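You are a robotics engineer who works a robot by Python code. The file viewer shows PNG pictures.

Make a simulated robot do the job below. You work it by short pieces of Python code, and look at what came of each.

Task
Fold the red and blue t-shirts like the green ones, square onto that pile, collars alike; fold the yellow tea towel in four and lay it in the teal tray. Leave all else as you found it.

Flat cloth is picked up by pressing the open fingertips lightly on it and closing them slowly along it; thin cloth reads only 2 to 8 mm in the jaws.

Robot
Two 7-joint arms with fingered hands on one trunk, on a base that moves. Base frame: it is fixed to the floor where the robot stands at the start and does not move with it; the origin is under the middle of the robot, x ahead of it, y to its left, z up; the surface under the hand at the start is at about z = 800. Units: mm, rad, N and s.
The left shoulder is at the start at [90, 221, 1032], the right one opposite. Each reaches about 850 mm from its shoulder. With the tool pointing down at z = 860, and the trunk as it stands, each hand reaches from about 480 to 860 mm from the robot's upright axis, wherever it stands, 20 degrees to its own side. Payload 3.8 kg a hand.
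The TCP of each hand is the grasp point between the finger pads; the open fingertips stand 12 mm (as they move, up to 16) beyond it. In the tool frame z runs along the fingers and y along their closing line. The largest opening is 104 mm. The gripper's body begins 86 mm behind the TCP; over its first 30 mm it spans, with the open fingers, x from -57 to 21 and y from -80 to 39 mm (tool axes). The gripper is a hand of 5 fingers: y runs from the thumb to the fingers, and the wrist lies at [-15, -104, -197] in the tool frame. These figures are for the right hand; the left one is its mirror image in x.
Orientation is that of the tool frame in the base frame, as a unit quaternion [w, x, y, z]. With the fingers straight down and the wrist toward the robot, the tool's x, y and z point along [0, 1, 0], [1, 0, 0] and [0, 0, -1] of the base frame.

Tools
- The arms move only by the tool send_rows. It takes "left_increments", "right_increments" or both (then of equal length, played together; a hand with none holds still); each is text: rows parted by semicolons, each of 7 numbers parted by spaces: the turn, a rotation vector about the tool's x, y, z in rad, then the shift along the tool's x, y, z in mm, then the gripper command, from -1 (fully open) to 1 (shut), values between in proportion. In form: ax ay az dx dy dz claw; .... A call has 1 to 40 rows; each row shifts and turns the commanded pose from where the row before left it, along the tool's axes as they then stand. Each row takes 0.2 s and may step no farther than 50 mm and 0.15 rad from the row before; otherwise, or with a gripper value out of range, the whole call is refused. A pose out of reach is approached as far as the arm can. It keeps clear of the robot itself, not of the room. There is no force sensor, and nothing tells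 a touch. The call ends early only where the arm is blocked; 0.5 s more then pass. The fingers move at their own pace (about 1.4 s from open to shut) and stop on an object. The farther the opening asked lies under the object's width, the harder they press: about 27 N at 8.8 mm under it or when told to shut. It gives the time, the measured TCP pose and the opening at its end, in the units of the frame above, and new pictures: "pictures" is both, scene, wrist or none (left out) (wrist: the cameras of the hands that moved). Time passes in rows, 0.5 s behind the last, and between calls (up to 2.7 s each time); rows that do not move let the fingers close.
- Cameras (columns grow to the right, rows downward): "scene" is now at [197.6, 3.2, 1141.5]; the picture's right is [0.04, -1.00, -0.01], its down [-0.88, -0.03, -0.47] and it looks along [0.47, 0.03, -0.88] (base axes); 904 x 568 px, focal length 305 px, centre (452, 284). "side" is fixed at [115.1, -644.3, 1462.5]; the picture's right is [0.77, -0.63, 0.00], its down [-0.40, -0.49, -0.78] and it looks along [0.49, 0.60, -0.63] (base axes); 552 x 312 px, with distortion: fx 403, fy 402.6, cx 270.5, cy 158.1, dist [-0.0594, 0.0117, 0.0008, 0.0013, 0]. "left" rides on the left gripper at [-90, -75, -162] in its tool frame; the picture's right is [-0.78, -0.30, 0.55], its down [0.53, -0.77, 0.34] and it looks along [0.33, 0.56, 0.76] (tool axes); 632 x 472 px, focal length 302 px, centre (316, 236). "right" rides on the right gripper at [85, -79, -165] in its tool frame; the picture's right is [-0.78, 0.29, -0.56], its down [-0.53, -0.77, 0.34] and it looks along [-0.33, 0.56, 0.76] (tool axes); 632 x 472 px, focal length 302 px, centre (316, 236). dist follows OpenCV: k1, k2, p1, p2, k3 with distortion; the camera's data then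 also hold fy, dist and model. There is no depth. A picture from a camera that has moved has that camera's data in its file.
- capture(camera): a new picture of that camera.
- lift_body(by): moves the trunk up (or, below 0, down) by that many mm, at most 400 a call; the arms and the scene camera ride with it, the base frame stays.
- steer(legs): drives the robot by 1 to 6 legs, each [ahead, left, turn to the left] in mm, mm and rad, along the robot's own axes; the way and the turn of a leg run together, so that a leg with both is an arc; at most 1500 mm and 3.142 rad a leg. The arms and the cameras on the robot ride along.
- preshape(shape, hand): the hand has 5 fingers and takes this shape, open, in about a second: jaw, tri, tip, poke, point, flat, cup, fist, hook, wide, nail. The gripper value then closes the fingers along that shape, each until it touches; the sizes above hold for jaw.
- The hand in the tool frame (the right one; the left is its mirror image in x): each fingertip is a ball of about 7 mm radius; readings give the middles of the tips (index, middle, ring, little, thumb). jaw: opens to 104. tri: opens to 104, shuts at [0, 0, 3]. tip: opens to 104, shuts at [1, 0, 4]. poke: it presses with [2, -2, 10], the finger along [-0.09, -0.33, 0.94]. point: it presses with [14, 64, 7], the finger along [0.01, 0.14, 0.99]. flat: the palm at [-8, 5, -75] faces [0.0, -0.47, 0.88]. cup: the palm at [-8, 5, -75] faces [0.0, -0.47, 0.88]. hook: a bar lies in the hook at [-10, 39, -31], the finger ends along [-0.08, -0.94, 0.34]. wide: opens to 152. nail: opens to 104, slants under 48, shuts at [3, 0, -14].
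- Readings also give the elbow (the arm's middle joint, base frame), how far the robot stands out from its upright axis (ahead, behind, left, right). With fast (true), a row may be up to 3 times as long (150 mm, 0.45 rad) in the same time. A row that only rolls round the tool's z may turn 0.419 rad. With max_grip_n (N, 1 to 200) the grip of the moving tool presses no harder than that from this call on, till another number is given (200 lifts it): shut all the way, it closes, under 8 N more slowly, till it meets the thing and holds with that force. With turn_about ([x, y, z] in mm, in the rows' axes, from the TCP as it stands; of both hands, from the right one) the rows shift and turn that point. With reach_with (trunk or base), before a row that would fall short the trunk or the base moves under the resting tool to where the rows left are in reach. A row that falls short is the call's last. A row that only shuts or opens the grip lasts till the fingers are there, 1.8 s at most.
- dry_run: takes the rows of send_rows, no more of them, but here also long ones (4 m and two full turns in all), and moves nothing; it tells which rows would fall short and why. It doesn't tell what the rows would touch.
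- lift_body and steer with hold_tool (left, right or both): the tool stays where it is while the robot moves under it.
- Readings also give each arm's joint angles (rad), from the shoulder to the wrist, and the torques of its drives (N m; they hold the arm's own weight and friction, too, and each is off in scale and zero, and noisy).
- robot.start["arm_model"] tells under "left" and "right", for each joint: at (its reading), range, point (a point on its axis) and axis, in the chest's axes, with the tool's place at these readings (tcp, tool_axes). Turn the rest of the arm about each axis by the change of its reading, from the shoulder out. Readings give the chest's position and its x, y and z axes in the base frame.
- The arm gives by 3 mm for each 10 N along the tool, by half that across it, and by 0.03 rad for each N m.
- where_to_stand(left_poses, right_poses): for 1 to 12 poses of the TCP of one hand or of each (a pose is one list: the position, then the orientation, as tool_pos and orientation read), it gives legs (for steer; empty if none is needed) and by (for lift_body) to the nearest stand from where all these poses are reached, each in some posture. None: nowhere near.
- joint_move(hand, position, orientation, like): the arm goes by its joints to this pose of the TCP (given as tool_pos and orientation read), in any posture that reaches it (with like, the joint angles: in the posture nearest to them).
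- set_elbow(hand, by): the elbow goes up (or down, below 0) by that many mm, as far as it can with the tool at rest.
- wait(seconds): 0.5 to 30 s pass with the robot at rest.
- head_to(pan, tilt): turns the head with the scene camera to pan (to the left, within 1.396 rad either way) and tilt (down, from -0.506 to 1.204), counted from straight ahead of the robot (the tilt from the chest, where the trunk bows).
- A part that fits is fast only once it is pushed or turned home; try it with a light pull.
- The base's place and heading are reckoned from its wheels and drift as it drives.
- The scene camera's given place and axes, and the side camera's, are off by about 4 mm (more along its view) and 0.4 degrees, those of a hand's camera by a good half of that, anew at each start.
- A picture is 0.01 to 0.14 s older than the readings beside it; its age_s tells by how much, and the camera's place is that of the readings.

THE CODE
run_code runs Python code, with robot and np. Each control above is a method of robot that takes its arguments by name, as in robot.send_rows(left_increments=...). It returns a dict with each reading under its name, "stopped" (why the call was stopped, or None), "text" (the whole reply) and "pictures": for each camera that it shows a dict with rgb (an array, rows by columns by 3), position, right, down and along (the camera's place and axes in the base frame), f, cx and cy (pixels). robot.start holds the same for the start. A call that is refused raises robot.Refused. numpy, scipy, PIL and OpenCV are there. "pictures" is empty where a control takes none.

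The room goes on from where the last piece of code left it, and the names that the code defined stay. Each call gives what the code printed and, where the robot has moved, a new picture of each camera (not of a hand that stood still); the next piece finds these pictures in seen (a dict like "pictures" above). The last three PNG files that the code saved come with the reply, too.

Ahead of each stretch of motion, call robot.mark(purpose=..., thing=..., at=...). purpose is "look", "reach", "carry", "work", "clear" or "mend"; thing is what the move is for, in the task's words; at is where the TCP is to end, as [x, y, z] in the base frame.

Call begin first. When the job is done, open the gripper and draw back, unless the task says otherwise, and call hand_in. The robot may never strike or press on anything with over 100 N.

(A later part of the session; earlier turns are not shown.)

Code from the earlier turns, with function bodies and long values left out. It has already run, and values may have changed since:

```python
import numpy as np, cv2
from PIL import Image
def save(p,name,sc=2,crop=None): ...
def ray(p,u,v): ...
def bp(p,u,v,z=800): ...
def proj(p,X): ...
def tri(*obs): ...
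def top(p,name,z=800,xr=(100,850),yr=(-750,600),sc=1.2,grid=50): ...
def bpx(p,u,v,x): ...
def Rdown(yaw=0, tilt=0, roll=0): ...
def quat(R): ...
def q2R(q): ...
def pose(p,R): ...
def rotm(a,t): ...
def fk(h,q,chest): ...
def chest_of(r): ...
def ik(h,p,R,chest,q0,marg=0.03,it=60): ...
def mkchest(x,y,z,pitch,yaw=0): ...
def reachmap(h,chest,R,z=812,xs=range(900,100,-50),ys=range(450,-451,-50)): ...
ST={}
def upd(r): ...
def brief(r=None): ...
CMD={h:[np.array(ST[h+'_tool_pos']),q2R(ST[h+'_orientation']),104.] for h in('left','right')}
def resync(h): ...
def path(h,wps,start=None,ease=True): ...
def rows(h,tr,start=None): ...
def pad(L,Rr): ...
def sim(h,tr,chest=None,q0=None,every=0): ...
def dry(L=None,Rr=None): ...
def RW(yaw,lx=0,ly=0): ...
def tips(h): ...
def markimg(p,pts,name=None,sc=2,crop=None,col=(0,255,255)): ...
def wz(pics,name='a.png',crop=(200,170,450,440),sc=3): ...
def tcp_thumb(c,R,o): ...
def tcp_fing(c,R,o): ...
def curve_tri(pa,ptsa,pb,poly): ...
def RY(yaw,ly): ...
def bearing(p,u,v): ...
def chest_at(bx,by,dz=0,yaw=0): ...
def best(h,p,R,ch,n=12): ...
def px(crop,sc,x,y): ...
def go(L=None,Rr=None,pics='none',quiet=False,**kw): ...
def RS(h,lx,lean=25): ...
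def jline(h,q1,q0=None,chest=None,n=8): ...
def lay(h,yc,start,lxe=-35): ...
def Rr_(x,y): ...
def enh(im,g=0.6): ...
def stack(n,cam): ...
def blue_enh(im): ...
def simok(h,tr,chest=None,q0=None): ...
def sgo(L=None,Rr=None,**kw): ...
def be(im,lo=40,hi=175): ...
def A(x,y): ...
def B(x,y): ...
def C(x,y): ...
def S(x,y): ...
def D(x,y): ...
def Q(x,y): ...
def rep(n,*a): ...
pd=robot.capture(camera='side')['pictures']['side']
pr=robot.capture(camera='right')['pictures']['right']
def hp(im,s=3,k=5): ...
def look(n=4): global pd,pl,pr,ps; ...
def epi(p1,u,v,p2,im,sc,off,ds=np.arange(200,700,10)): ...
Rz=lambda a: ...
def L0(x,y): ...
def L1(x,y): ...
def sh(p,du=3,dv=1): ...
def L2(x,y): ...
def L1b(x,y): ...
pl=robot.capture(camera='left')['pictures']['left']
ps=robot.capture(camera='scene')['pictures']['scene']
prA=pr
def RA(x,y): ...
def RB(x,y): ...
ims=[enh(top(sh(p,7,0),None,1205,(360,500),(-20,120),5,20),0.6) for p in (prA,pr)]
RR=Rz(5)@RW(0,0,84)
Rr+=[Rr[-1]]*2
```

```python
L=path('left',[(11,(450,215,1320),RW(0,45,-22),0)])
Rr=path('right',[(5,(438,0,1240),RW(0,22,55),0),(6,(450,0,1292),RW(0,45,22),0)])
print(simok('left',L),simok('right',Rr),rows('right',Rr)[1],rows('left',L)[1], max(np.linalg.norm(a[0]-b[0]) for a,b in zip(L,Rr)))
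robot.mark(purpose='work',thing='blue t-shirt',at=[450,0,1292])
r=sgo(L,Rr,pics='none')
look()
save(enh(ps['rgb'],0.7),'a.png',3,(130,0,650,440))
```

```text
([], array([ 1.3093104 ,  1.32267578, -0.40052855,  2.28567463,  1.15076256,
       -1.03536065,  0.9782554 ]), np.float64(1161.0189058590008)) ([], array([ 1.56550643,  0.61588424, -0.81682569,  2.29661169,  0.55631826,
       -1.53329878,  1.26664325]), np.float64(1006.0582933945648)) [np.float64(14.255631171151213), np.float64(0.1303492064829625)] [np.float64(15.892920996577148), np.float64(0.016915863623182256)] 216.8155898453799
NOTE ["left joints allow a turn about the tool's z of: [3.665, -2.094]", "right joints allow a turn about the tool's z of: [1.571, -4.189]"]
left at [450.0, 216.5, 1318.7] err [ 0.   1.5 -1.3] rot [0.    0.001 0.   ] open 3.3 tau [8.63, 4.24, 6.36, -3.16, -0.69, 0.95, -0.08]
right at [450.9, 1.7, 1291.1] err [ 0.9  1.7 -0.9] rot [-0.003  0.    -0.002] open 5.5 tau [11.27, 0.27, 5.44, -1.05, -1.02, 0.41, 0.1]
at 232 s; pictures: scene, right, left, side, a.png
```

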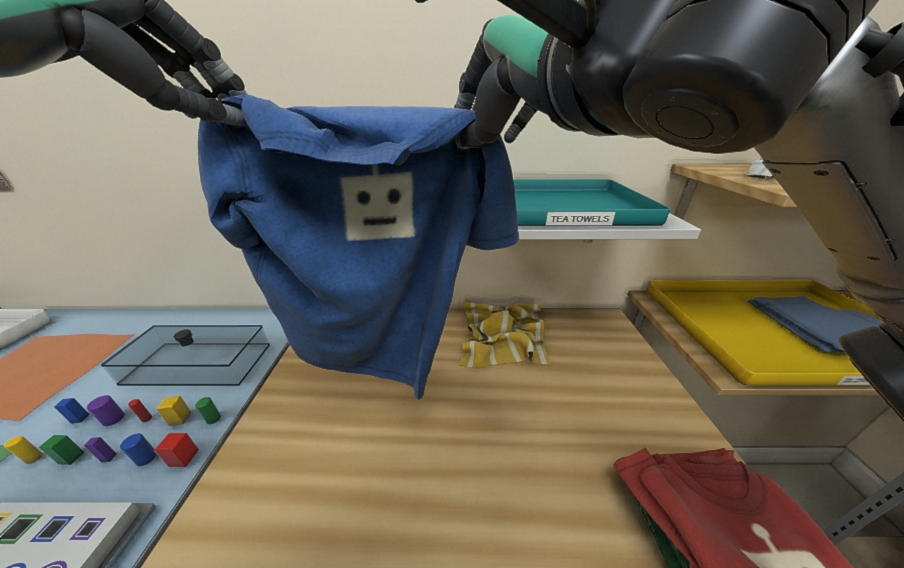

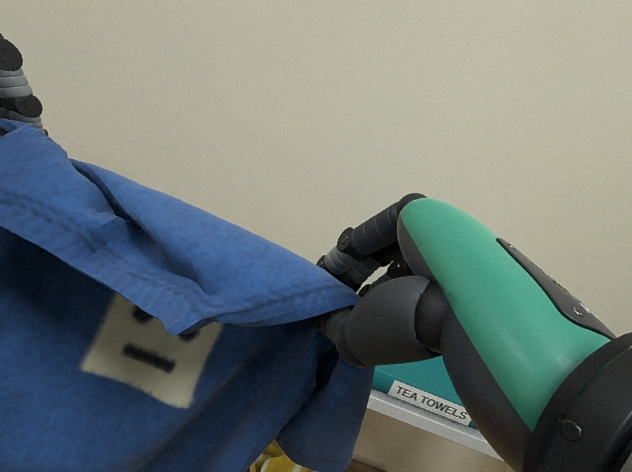

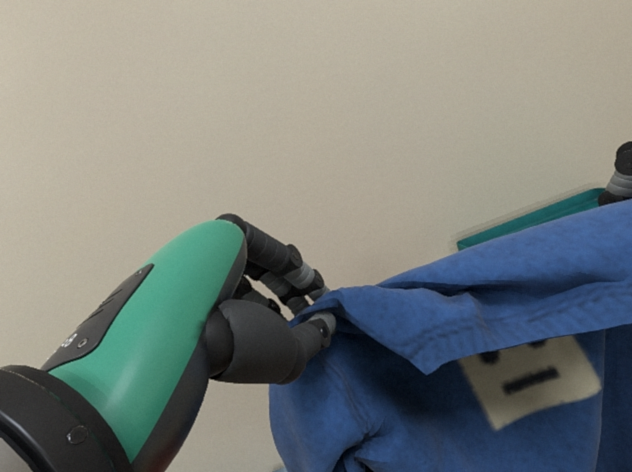

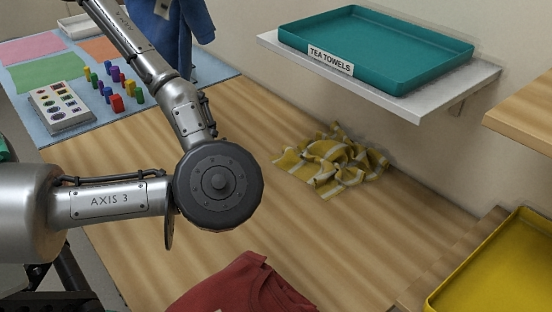

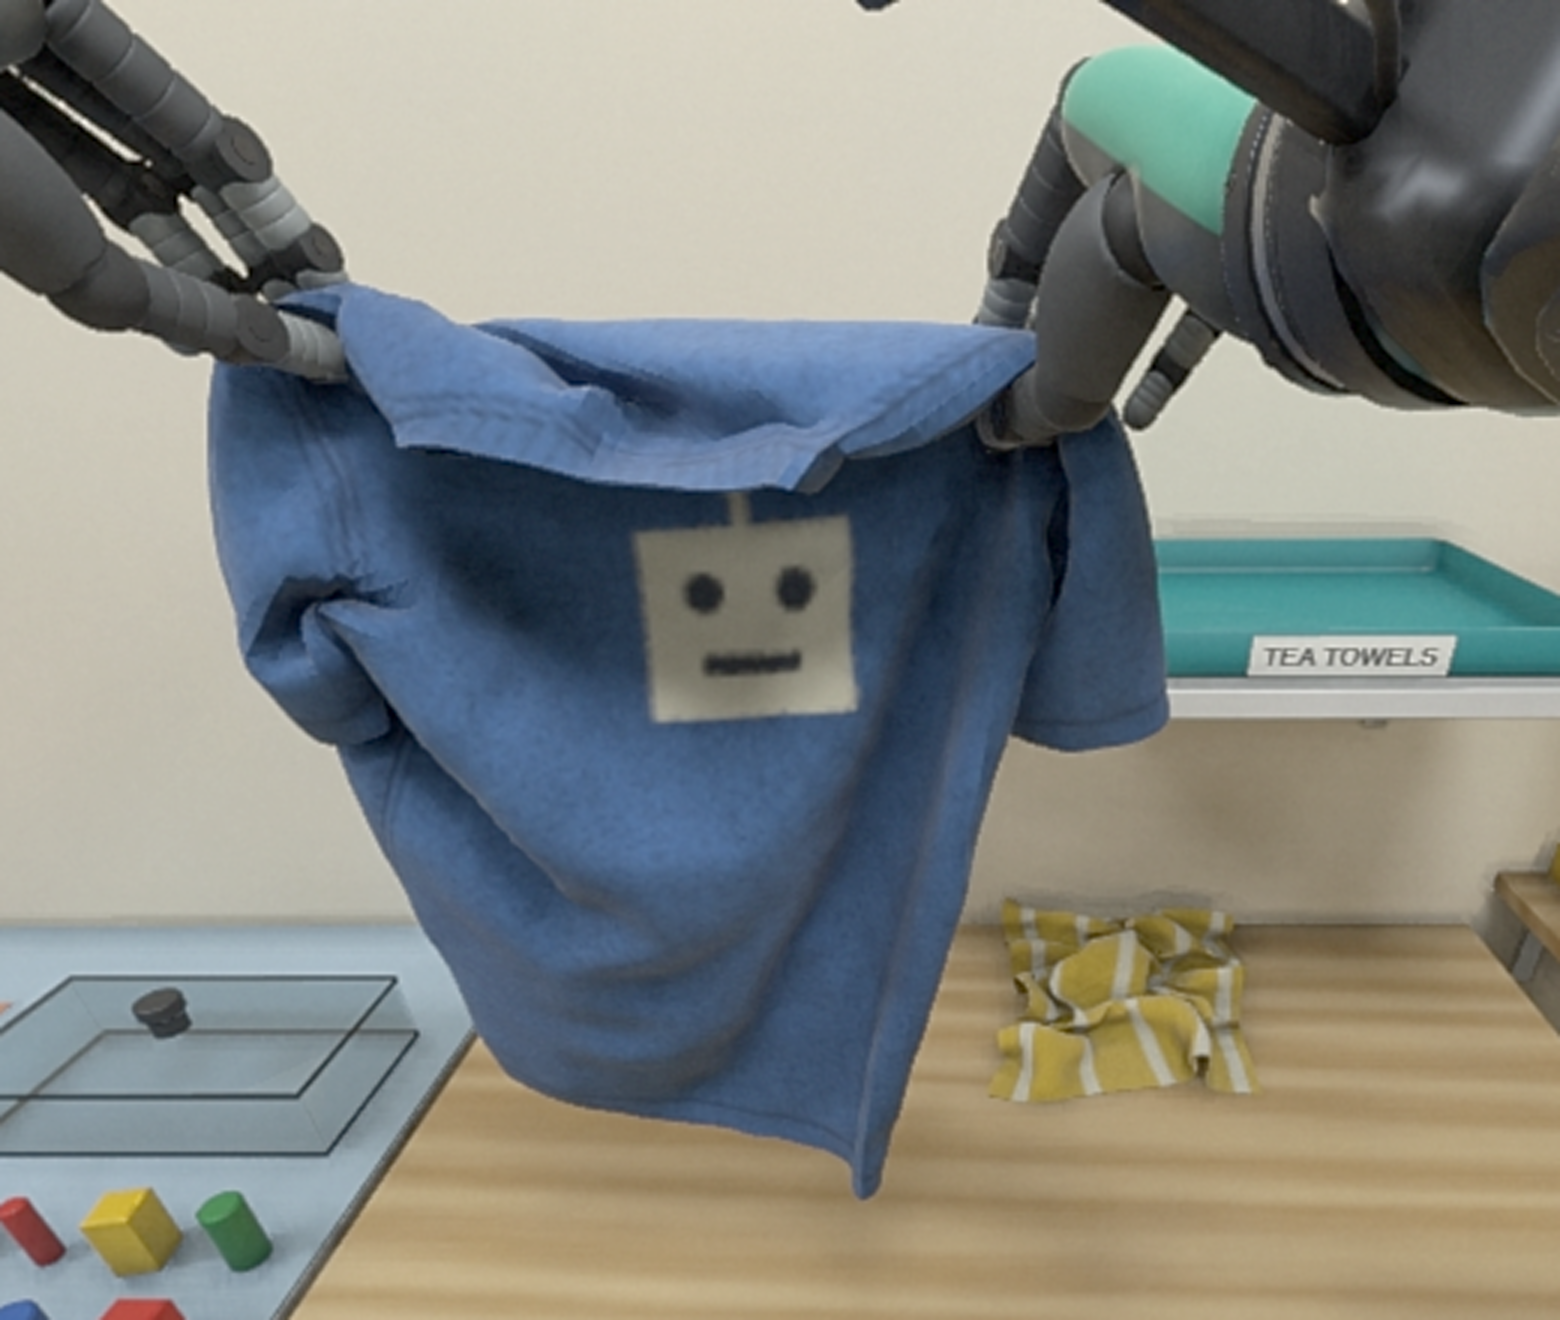

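```python
def onx(p,u,v,x):
    o=np.array(p['position']); d=ray(p,u,v); d=d[1] if isinstance(d,tuple) else d; return o+d*(x-o[0])/d[0]
for n,(u,v) in dict(hemR=(419,398),hemM=(360,372),hemL=(305,362),slR=(518,240),slL=(240,247),prTL=(341,178),prBR=(415,237)).items():
    print(n,[onx(ps,u,v,x).round().tolist() for x in (420,450,480)])
print(tri((ps,415,237),(pr,188+7,408)),tri((ps,347,240),(pr,81+7,370)),tri((ps,518,235),(pr,343+7,470)))
save(enh(pd['rgb'],.7),'b.png',5,(90,0,260,130))
print(tri((ps,419,398),(pd,188,95)))
```

```text
hemR [[420.0, 62.0, 958.0], [450.0, 67.0, 920.0], [480.0, 72.0, 882.0]]
hemM [[420.0, 139.0, 1010.0], [450.0, 152.0, 978.0], [480.0, 165.0, 946.0]]
hemL [[420.0, 209.0, 1029.0], [450.0, 229.0, 998.0], [480.0, 249.0, 968.0]]
slR [[420.0, -54.0, 1203.0], [450.0, -61.0, 1190.0], [480.0, -68.0, 1178.0]]
slL [[420.0, 236.0, 1195.0], [450.0, 259.0, 1181.0], [480.0, 282.0, 1168.0]]
prTL [[420.0, 117.0, 1264.0], [450.0, 128.0, 1258.0], [480.0, 138.0, 1252.0]]
prBR [[420.0, 52.0, 1206.0], [450.0, 56.0, 1194.0], [480.0, 60.0, 1182.0]]
(array([ 431.7,   53.7, 1201.3]), [array([-0.1, -0. ]), array([0.2, 0.1])]) (array([ 434.9,  127. , 1196.1]), [array([1. , 0.3]), array([-1.5, -0.9])]) (array([ 428.7,  -52.1, 1203.8]), [array([-3.1,  1. ]), array([5.5, 0.6])])
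(array([432.3,  59.4, 999.8]), [array([  0.9, -27.1]), array([-9.9, 13.2])])
at 232 s; pictures: b.png
```

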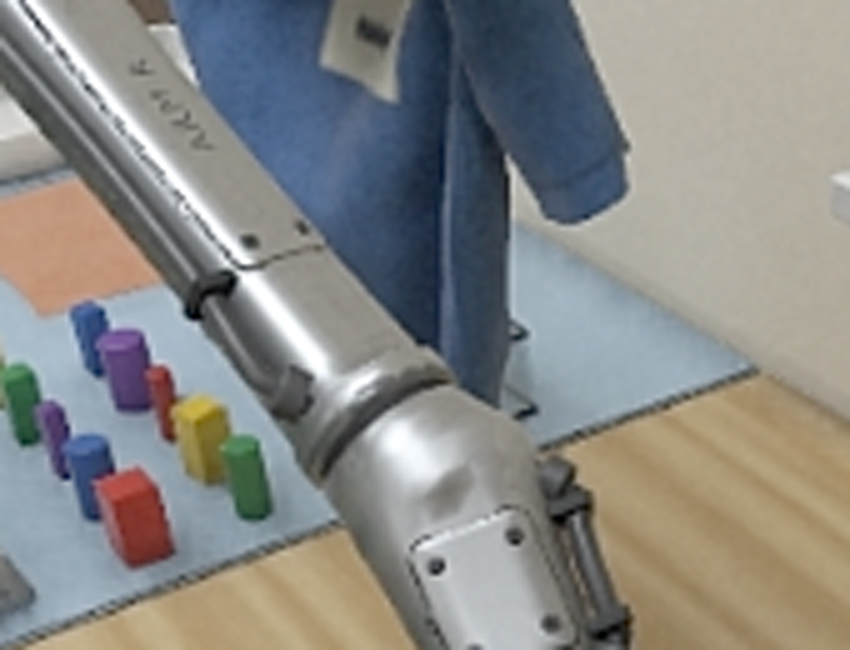

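```python
def lay(startL,startR,yc=108,half=112):
    W=[(9,(520,1232),40),(3,(556,1195),40),(3,(535,1140),40),(5,(430,1035),45),(5,(315,930),52),(4,(225,862),62),(3,(180,836),68)]
    out=[]
    for h,st,sg in(('left',startL,1),('right',startR,-1)):
        wps=[]
        for n,(x,z),t in W:
            f=np.clip((z-836)/350,0,1)  # 1 hanging, 0 lying
            d=14*sg   # left grip is nearer the seam: higher when hanging, nearer when lying
            wps.append((n,(x-d*(1-f),yc+sg*half,z+d*f),RW(0,t,-sg*20),0))
        out.append(path(h,wps,start=st))
    return out
dlt=np.array([-225,70,0.])
sL=[CMD['left'][0]+dlt,CMD['left'][1],0]; sR=[CMD['right'][0]+dlt,CMD['right'][1],0]
L,Rr=lay(sL,sR)
ch=chest_at(-245,83)
sim('left',L,ch,every=4); sim('right',Rr,ch,every=4)
print(max(np.linalg.norm(a[0]-b[0]) for a,b in zip(L,Rr)), max(np.linalg.norm(a[0]-b[0]) for a,b in zip(L,L[1:])))
```

```text
0 [ 272.  273. 1314.] [ 1.36  1.15 -0.51  2.17  1.02 -1.08  0.93] elb [ -65.  564. 1150.] wr [  73.  360. 1368.]
4 [ 425.  235. 1284.] [ 1.48  0.73 -0.74  1.66  0.8  -0.97  0.75] elb [  30.  484. 1141.] wr [ 227.  319. 1347.]
8 [ 520.  220. 1246.] [ 1.55  0.5  -0.83  1.2   0.8  -0.79  0.58] elb [  67.  424. 1151.] wr [ 324.  302. 1317.]
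12 [ 552.  220. 1192.] [ 1.5   0.44 -0.85  1.06  0.8  -0.65  0.51] elb [  72.  408. 1135.] wr [ 357.  302. 1263.]
16 [ 498.  220. 1110.] [ 1.19  0.62 -0.81  1.47  0.52 -0.62  0.8 ] elb [  29.  457. 1067.] wr [ 300.  302. 1174.]
20 [ 401.  220. 1021.] [ 0.69  0.76 -0.64  1.9   0.06 -0.57  1.1 ] elb [-59. 493. 993.] wr [ 198.  302. 1069.]
24 [305. 220. 934.] [ 0.08  0.64 -0.37  2.09 -0.51 -0.36  1.28] elb [-182.  471.  927.] wr [ 98. 302. 962.]
28 [212. 220. 863.] [-0.41 -0.04  0.01  2.05 -0.95  0.38  1.11] elb [-322.  294.  901.] wr [  4. 302. 855.]
left sim bad [] min elbow z 895 q end [-0.51 -0.21  0.11  1.96 -0.84  0.72  0.88]
0 [ 272.   56. 1286.] [ 1.51  0.64 -0.81  2.18  0.55 -1.4   1.19] elb [  47. -295. 1145.] wr [  73.  -31. 1340.]
4 [ 425.   13. 1256.] [ 1.48  0.59 -0.86  1.68  0.59 -1.    0.95] elb [  53. -283. 1135.] wr [ 227.  -72. 1319.]
8 [ 520.   -4. 1218.] [ 1.53  0.44 -0.91  1.23  0.67 -0.77  0.74] elb [  73. -242. 1143.] wr [ 324.  -86. 1289.]
12 [ 553.   -4. 1165.] [ 1.49  0.38 -0.94  1.07  0.66 -0.62  0.7 ] elb [  78. -223. 1129.] wr [ 357.  -86. 1236.]
16 [ 505.   -4. 1089.] [ 1.21  0.52 -0.9   1.42  0.35 -0.61  0.95] elb [  44. -263. 1063.] wr [ 307.  -86. 1153.]
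20 [ 415.   -4. 1007.] [ 0.78  0.64 -0.77  1.81 -0.09 -0.61  1.2 ] elb [ -32. -297.  987.] wr [ 212.  -86. 1055.]
24 [325.  -4. 926.] [ 0.27  0.6  -0.59  1.99 -0.67 -0.47  1.43] elb [-138. -289.  924.] wr [119. -86. 955.]
28 [238.  -4. 861.] [-0.14  0.5  -0.5   1.97 -1.95 -0.42  2.38] elb [-241. -265.  907.] wr [ 30. -86. 853.]
right sim bad [] min elbow z 891 q end [-0.16  0.6  -0.65  1.9  -2.15 -0.71  2.57]
225.76516843777202 45.28786567941289
at 232 s; pictures: none, as the robot has not moved
```

```python
robot.mark(purpose='work',thing='blue t-shirt',at=[205,-4,828])
r=robot.steer(legs=[[-225,72,-0.009]]); brief(r)
resync('left');resync('right')
r=robot.head_to(pan=0.0,tilt=0.72); upd(r)
def lay(yc=108,half=112):
    W=[(9,(520,1228),38),(3,(556,1190),38),(3,(535,1135),38),(5,(430,1035),42),(5,(315,945),46),(4,(222,886),50),(3,(190,829),52)]
    out=[]
    for h,sg in(('left',1),('right',-1)):
        wps=[]
        for n,(x,z),t in W:
            f=np.clip((z-829)/350,0,1); d=14*sg
            wps.append((n,(x-d*(1-f),yc+sg*half,z+d*f),RW(0,t,-sg*20),0))
        out.append(path(h,wps))
    return out
L,Rr=lay()
sim('left',L,every=8); sim('right',Rr,every=8); dry(L,Rr)
```

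```text
t 234.6 stopped None base [-246.5, 82.6, 0.002] chest [-242.1, 83.5, 1173.0] [0.9929, -0.0004, -0.1188]
left [224.4, 285.1, 1318.6] [0.39, 0.694, 0.589, 0.14] open 3.3 elb [-121.1, 585.9, 1166.0] q [1.318, 1.342, -0.415, 2.288, 1.157, -1.019, 0.983] tau [8.08, 4.02, 6.49, -3.46, -0.7, 1.04, -0.04]
right [224.7, 70.5, 1290.9] [0.142, 0.591, 0.692, 0.389] open 5.5 elb [50.1, -284.9, 1155.2] q [1.555, 0.6, -0.812, 2.292, 0.545, -1.539, 1.257] tau [10.8, 0.55, 5.92, -1.1, -1.01, 0.49, 0.12]
0 [ 271.  273. 1313.] [ 1.36  1.14 -0.51  2.16  1.02 -1.08  0.93] elb [ -67.  564. 1149.] wr [  73.  360. 1367.]
8 [ 520.  220. 1242.] [ 1.57  0.48 -0.83  1.16  0.83 -0.81  0.55] elb [  67.  419. 1156.] wr [ 327.  302. 1320.]
16 [ 498.  220. 1106.] [ 1.22  0.61 -0.83  1.44  0.57 -0.64  0.77] elb [  30.  454. 1073.] wr [ 303.  302. 1178.]
24 [306. 220. 950.] [ 0.25  0.82 -0.5   2.14 -0.29 -0.54  1.3 ] elb [-151.  508.  963.] wr [ 103.  302. 1000.]
left sim bad [] min elbow z 917 q end [-0.52  0.04 -0.03  2.12 -1.15  0.26  1.36]
0 [ 271.   56. 1285.] [ 1.51  0.64 -0.81  2.17  0.54 -1.39  1.19] elb [  44. -294. 1145.] wr [  72.  -30. 1340.]
8 [ 520.   -4. 1214.] [ 1.54  0.42 -0.91  1.19  0.71 -0.79  0.71] elb [  72. -236. 1147.] wr [ 327.  -86. 1292.]
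16 [ 505.   -4. 1084.] [ 1.24  0.51 -0.91  1.38  0.42 -0.63  0.91] elb [  44. -260. 1069.] wr [ 309.  -86. 1157.]
24 [324.  -4. 940.] [ 0.43  0.72 -0.7   2.04 -0.4  -0.62  1.37] elb [-111. -315.  954.] wr [122. -86. 990.]
right sim bad [] min elbow z 917 q end [-0.22  0.54 -0.5   2.05 -1.57 -0.38  2.07]
left 32 max step [4.8753e+01 1.7000e-02]
right 32 max step [4.9179e+01 1.7000e-02]
every row is in reach
left fingertips at the last pose, as now bent (base frame): [[185.0, 213.0, 838.0], [187.0, 229.0, 832.0], [186.0, 246.0, 827.0], [181.0, 264.0, 832.0], [173.0, 217.0, 825.0]]
right fingertips at the last pose, as now bent (base frame): [[210.0, 5.0, 837.0], [212.0, -12.0, 831.0], [213.0, -29.0, 827.0], [209.0, -48.0, 832.0], [201.0, -1.0, 829.0]]
at 236 s; pictures: scene, right, left, side
```

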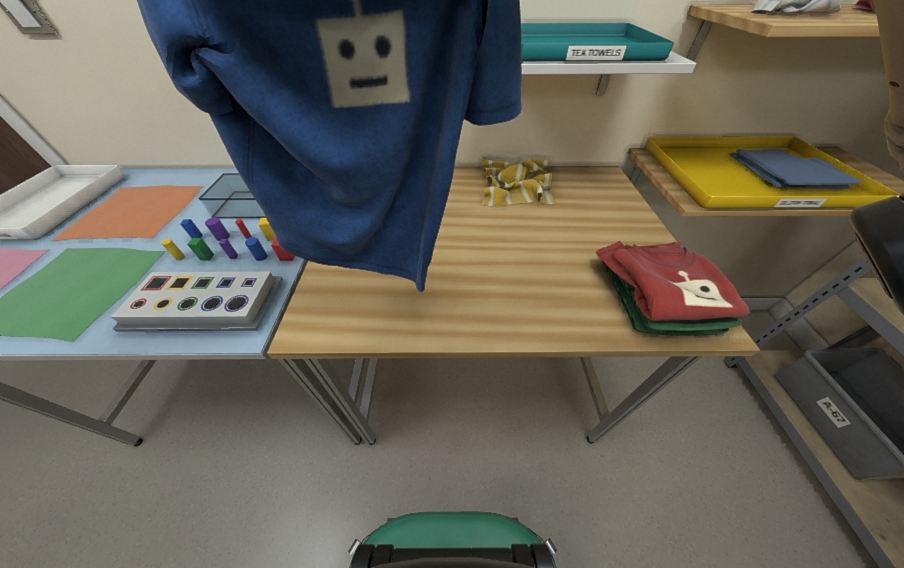

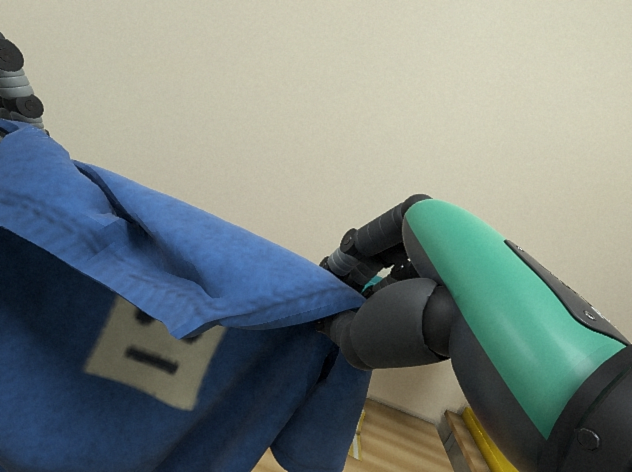

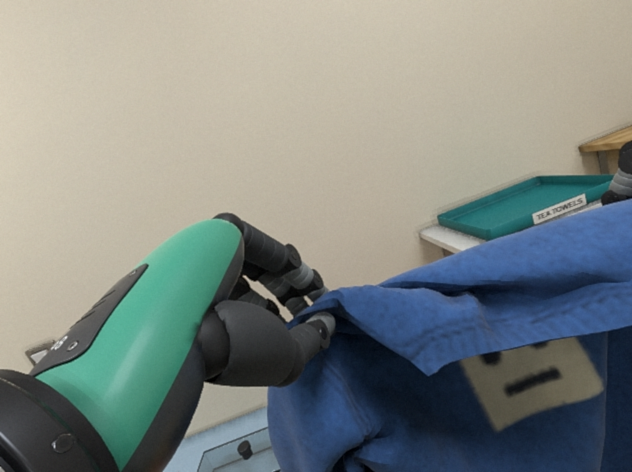

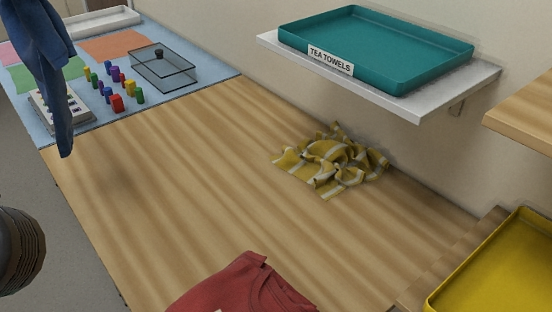

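```python
look(); print(tri((ps,421,291),(pd,65,156)))
def lay(yc=122,half=111):
    W=[(9,(505,1232),38),(3,(541,1192),38),(3,(522,1138),38),(5,(422,1038),42),(5,(312,947),46),(4,(222,886),50),(3,(190,829),52)]
    out=[]
    for h,sg in(('left',1),('right',-1)):
        wps=[]
        for i,(n,(x,z),t) in enumerate(W):
            f=np.clip((z-829)/350,0,1); d=13*sg
            wps.append((n,(x-d*(1-f),yc+sg*half+(12 if i<3 else 0),z+d*f),RW(0,t,-sg*20),0))
        out.append(path(h,wps))
    return out
L,Rr=lay()
r=sgo(L,Rr,pics='both')
look()
top(ps,'a.png',808,(100,650),(-200,450),2,50)
```

```text
(array([193. , 130.9, 943.7]), [array([-0.1, -0.2]), array([-0.1,  0.1])])
NOTE ["left joints allow a turn about the tool's z of: [4.189, -0.698]", "right joints allow a turn about the tool's z of: [1.396, -2.269]"]
left at [176.0, 232.6, 829.1] err [-1.  -0.4  0.1] rot [ 0.004 -0.006 -0.001] open 3.3 tau [0.96, 2.63, 0.29, 6.12, 0.35, 0.67, 0.02]
right at [201.7, 12.2, 829.7] err [-1.3  1.2  0.7] rot [-0.     0.001 -0.002] open 5.5 tau [4.19, 2.61, 3.21, 5.37, -0.59, -0.38, 0.12]
at 244 s; pictures: scene, right, left, side, a.png
```

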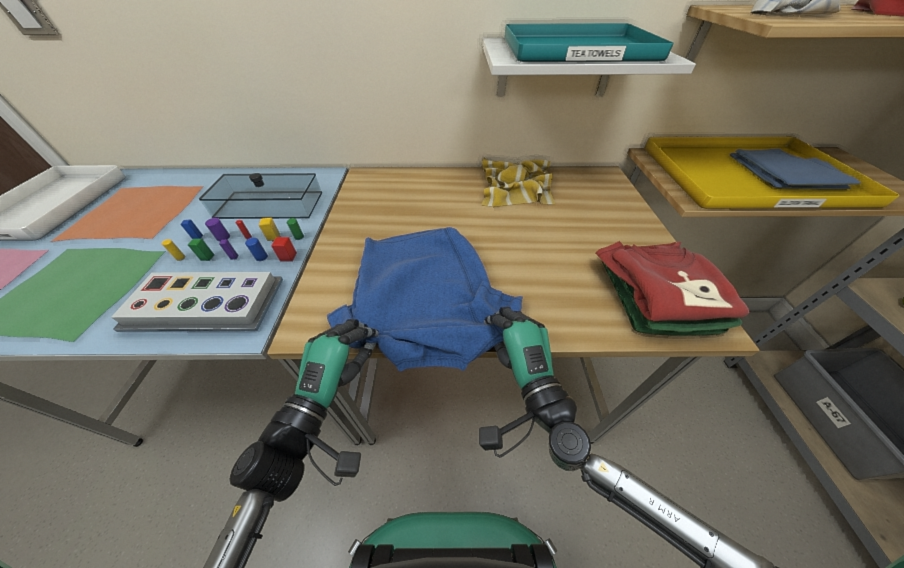

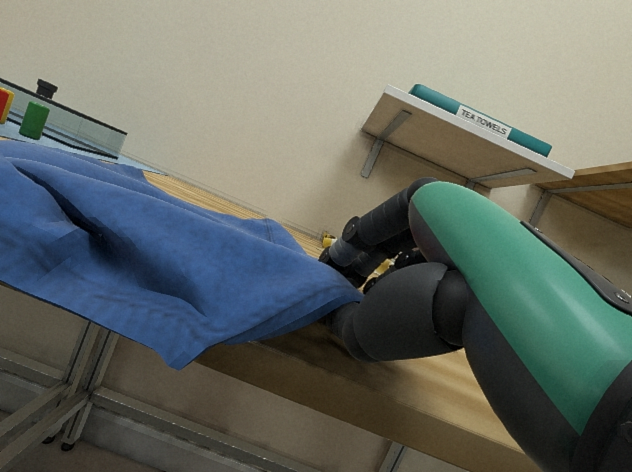

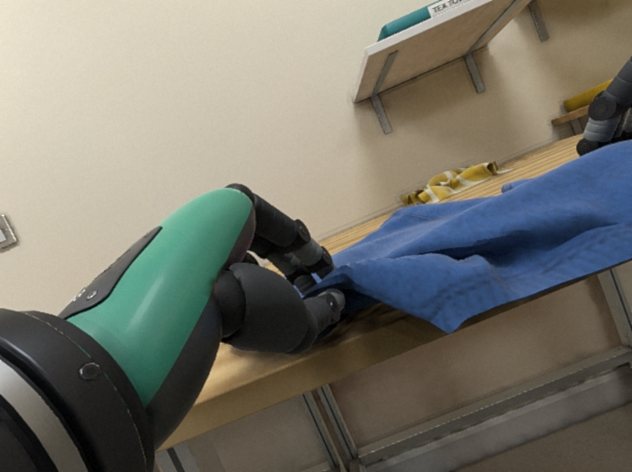

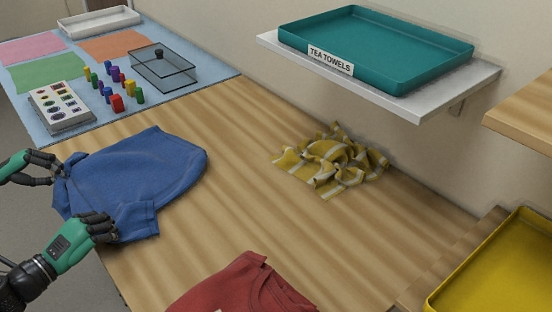

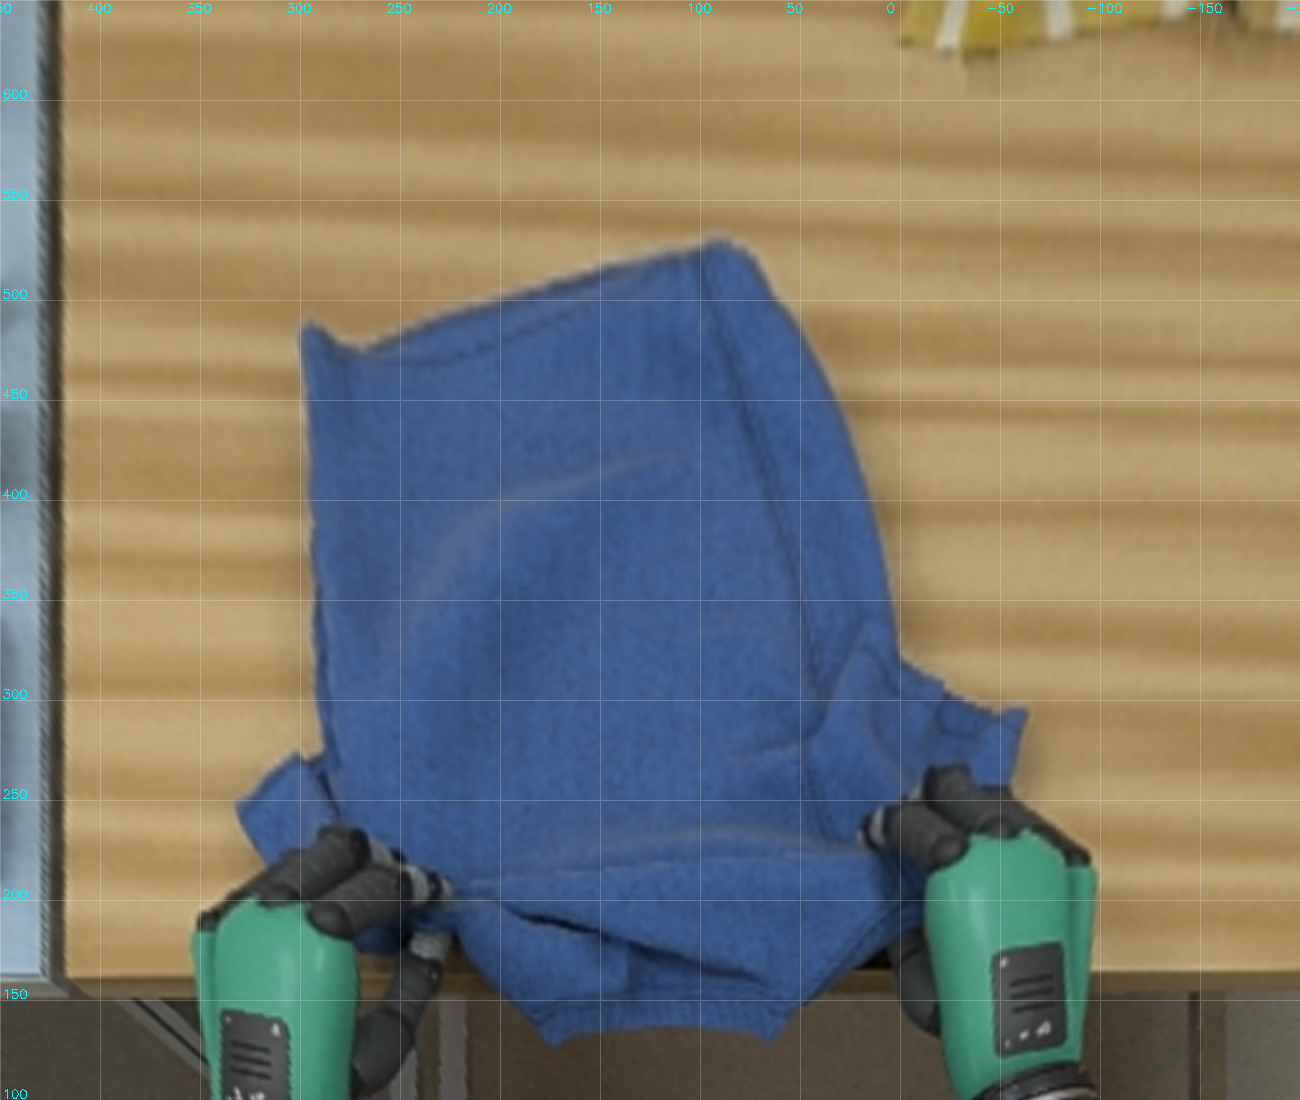

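```python
robot.mark(purpose='clear',thing='blue t-shirt',at=[130,-40,850])
out={}
for h,sg in(('left',1),('right',-1)):
    p,R,_=CMD[h]; c=p+R@np.array([0,-9,2.7]); c[2]=818
    R2=RW(0,45,-sg*12)
    out[h]=path(h,[(4,tcp_thumb(c,R,46),R,46),(5,tcp_thumb((128,c[1]+sg*12,816),R,56),R,56),(4,tcp_thumb((122,c[1]+sg*55,840),R2,56),R2,56)])
    print(simok(h,out[h]))
dry(out['left'],out['right'])
```

```text
([], array([-0.71108026,  0.49838712,  0.02023227,  2.39678136, -0.85019558,
       -0.19116571,  1.36113014]), np.float64(915.6638843300303))
([], array([-0.28864409,  0.91746478, -0.60461219,  2.39737066, -1.09446485,
       -0.79145372,  1.72091081]), np.float64(928.5093431614903))
left 13 max step [15.841  0.046]
right 13 max step [20.119  0.046]
every row is in reach
left fingertips at the last pose, as now bent (base frame): [[155.0, 281.0, 874.0], [155.0, 298.0, 870.0], [152.0, 315.0, 866.0], [146.0, 332.0, 873.0], [142.0, 285.0, 863.0]]
right fingertips at the last pose, as now bent (base frame): [[153.0, -35.0, 873.0], [153.0, -52.0, 869.0], [151.0, -69.0, 867.0], [146.0, -87.0, 874.0], [142.0, -41.0, 867.0]]
at 244 s; pictures: scene, side
```

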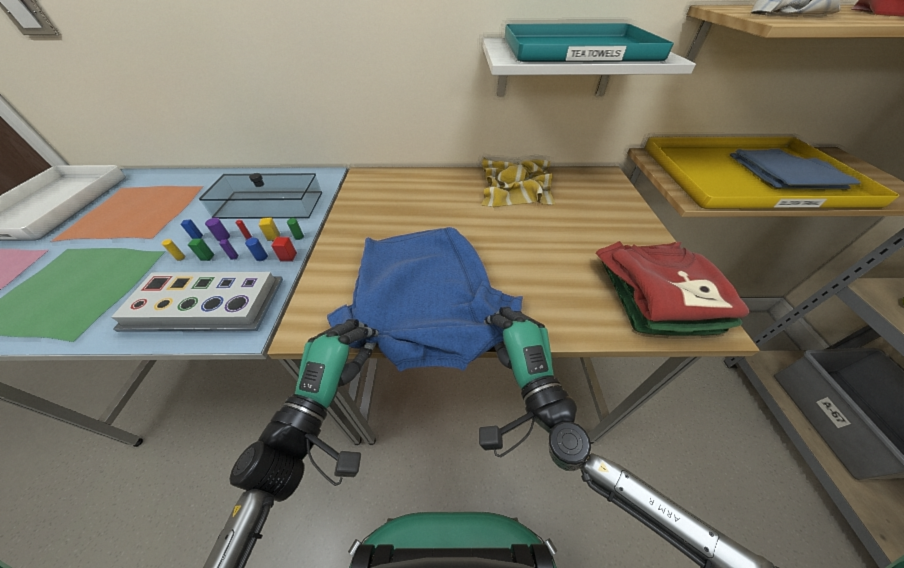

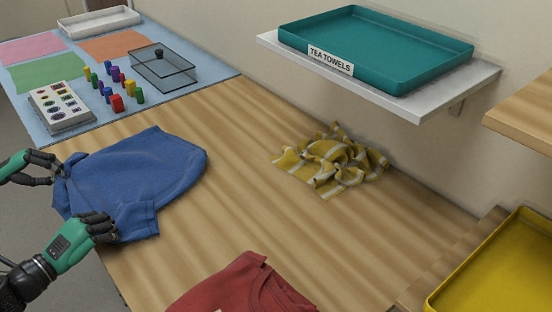

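```python
r=sgo(out['left'],out['right'],pics='none')
look()
s2=stack(4,'scene'); q=dict(ps); q['rgb']=s2.astype(np.uint8)
Image.fromarray(enh(top(q,None,808,(100,560),(-130,400),3,50),0.8)).save('a.png')
save(enh(stack(3,'side'),.7),'b.png',7,(20,110,220,260))
```

```text
NOTE ["left joints allow a turn about the tool's z of: [5.061, -1.047]", "right joints allow a turn about the tool's z of: [1.396, -1.222]"]
left at [144.4, 288.1, 867.9] err [-0.8  0.5  0.9] rot [-0.     0.001 -0.001] open 53.6 tau [0.2, 3.18, 2.26, 5.91, -0.17, 0.59, -0.05]
right at [144.2, -41.8, 867.2] err [-1.   1.8  0.2] rot [ 0.003  0.    -0.001] open 54.4 tau [2.34, 5.16, 3.17, 4.91, -0.77, -0.08, 0.11]
at 248 s; pictures: scene, right, left, side, a.png, b.png
```

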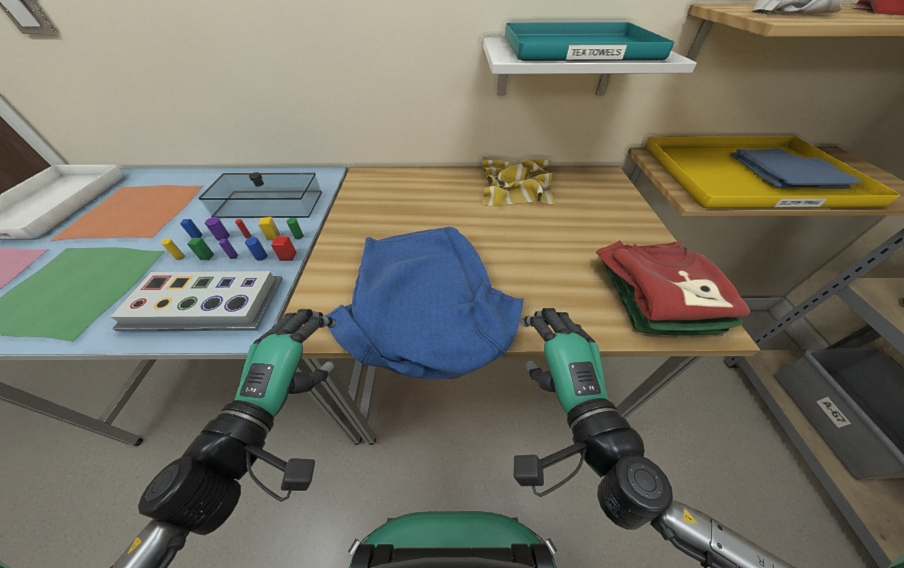

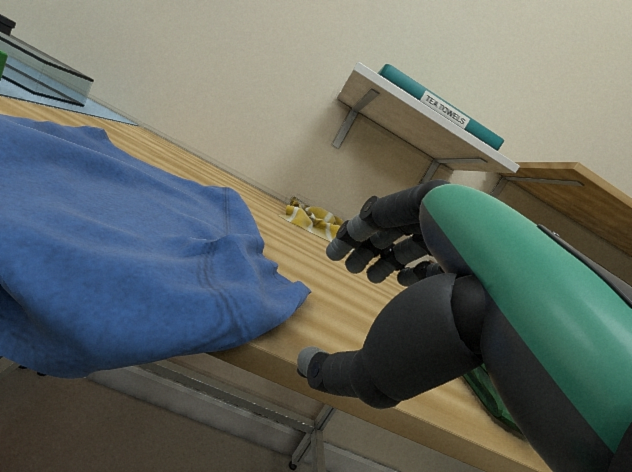

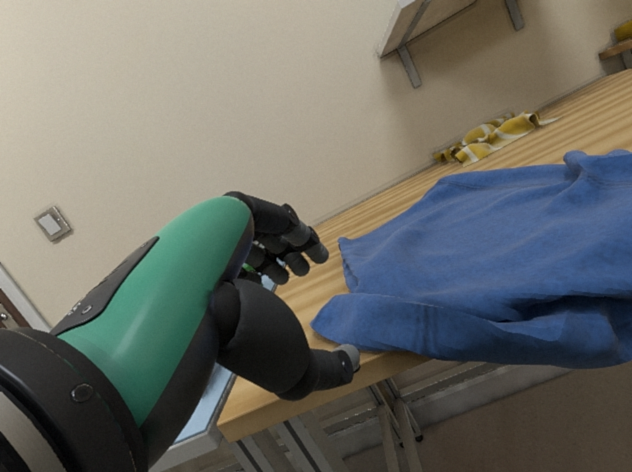

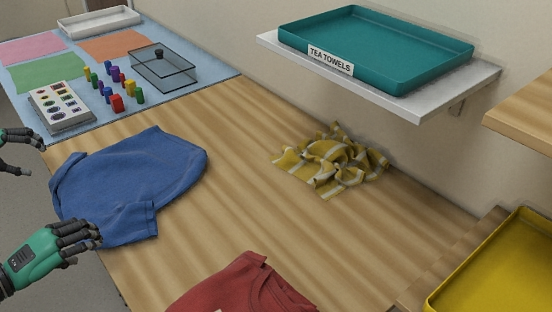

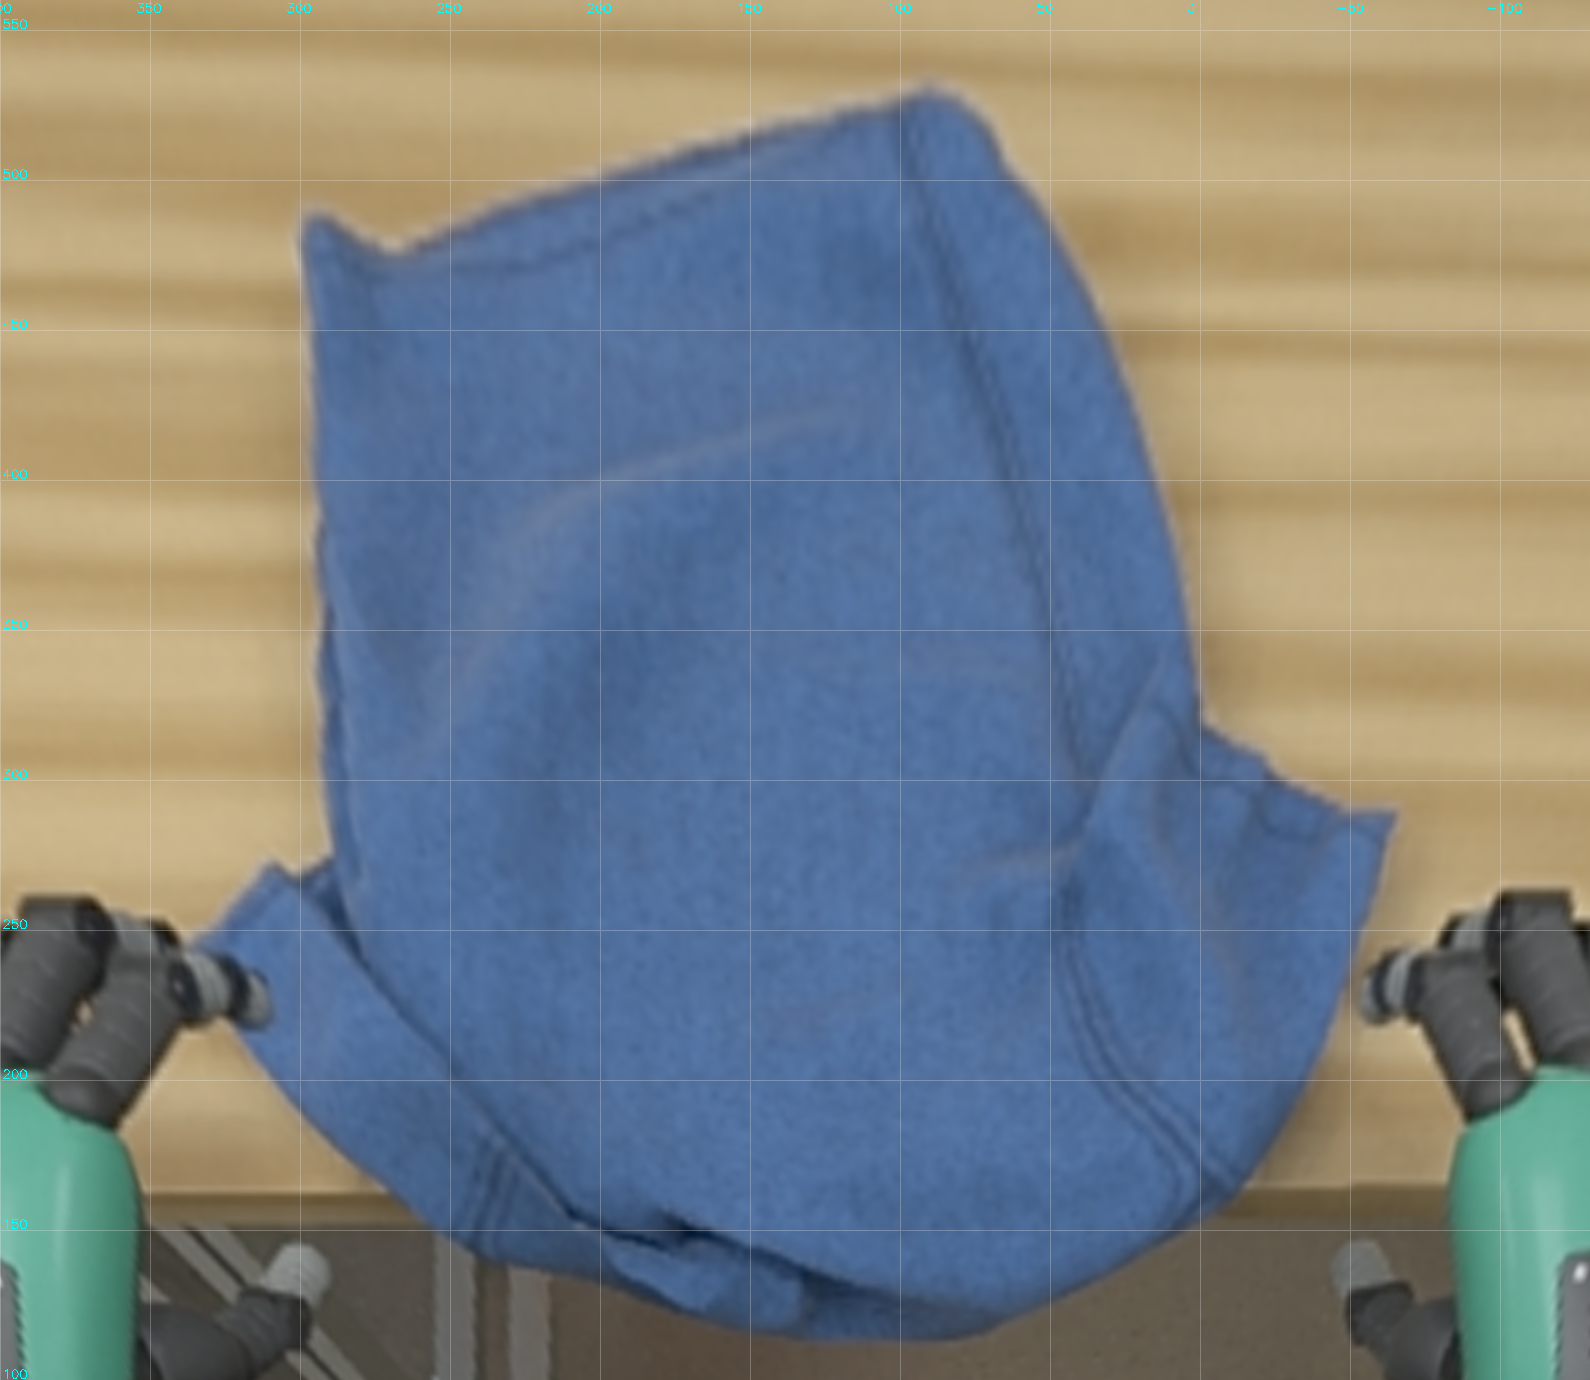

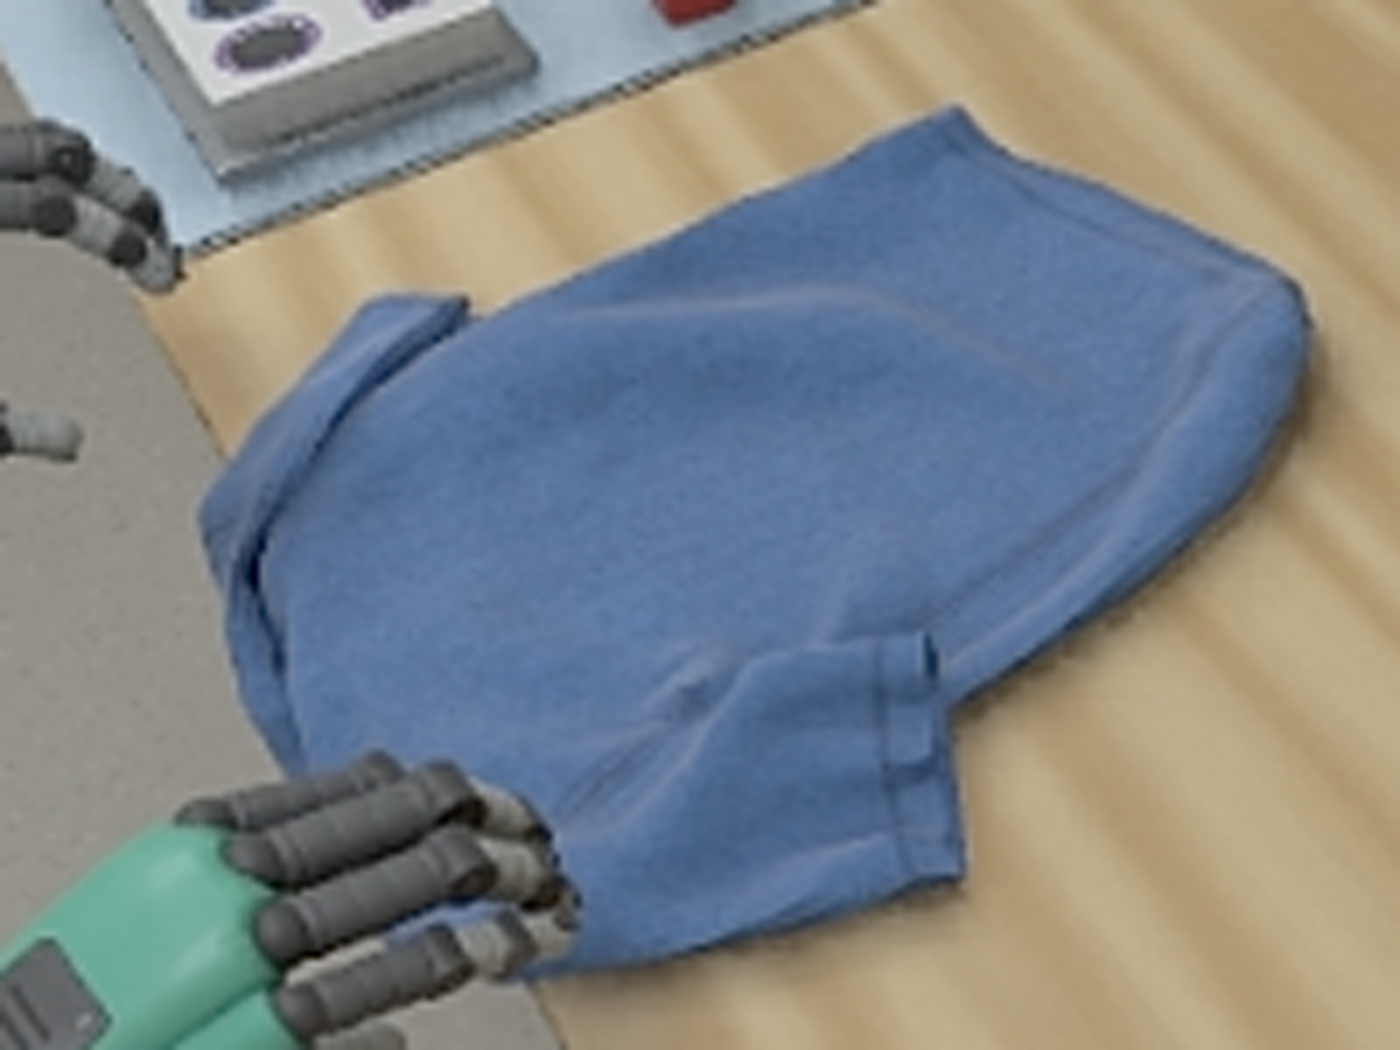

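```python
E={'left':np.array([220,313.]),'right':np.array([258,-55.])}; YW={'left':-46,'right':68}
def nv(a): return np.array([np.cos(np.radians(a)),np.sin(np.radians(a))])
out={}
for h in E:
    R=Rdown(YW[h],18); c=np.r_[E[h]-16*nv(YW[h]),842]
    out[h]=path(h,[(11,tcp_thumb(c,R,42),R,42)]); print(simok(h,out[h]),rows(h,out[h])[1])
robot.mark(purpose='reach',thing='blue t-shirt',at=[262,-48,815])
r=sgo(out['left'],out['right'],pics='none'); look()
Image.fromarray(enh(np.hstack([markimg(pl,tips('left'),None,3,(180,170,480,460)),markimg(pr,tips('right'),None,3,(150,170,450,460))]),.7)).save('a.png')
Image.fromarray(enh(np.hstack([top(sh(pl),None,806,(160,310),(240,390),5,10),top(sh(pr,7,0),None,806,(180,330),(-120,30),5,10)]),.7)).save('b.png')
```

```text
([], array([ 1.11954863,  1.40522226, -1.44277719,  1.99238516,  1.79576075,
       -0.29834052, -0.57906579]), np.float64(980.7388567637724)) [np.float64(9.636763065946125), np.float64(0.09617264110568748)]
([], array([ 2.03549387,  0.8244572 , -2.52499471,  1.70702585,  0.27512473,
        0.39723128,  1.18185926]), np.float64(993.7710363157879)) [np.float64(13.320771310477094), np.float64(0.13333190517093635)]
NOTE ["left joints allow a turn about the tool's z of: [0.0, 0.0]", "right joints allow a turn about the tool's z of: [3.316, -6.283]"]
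left at [227.0, 305.7, 854.4] err [-0.1  0.1  1. ] rot [ 0.002  0.002 -0.002] open 42.9 tau [8.86, 5.3, 7.74, 0.9, 0.19, 0.9, -0.08]
right at [260.4, -45.1, 853.8] err [-1.4  0.4  0.4] rot [-0.    -0.006 -0.004] open 42.5 tau [12.86, -2.34, 5.85, -0.9, 0.39, 0.19, 0.14]
at 251 s; pictures: scene, right, left, side, a.png, b.png
```

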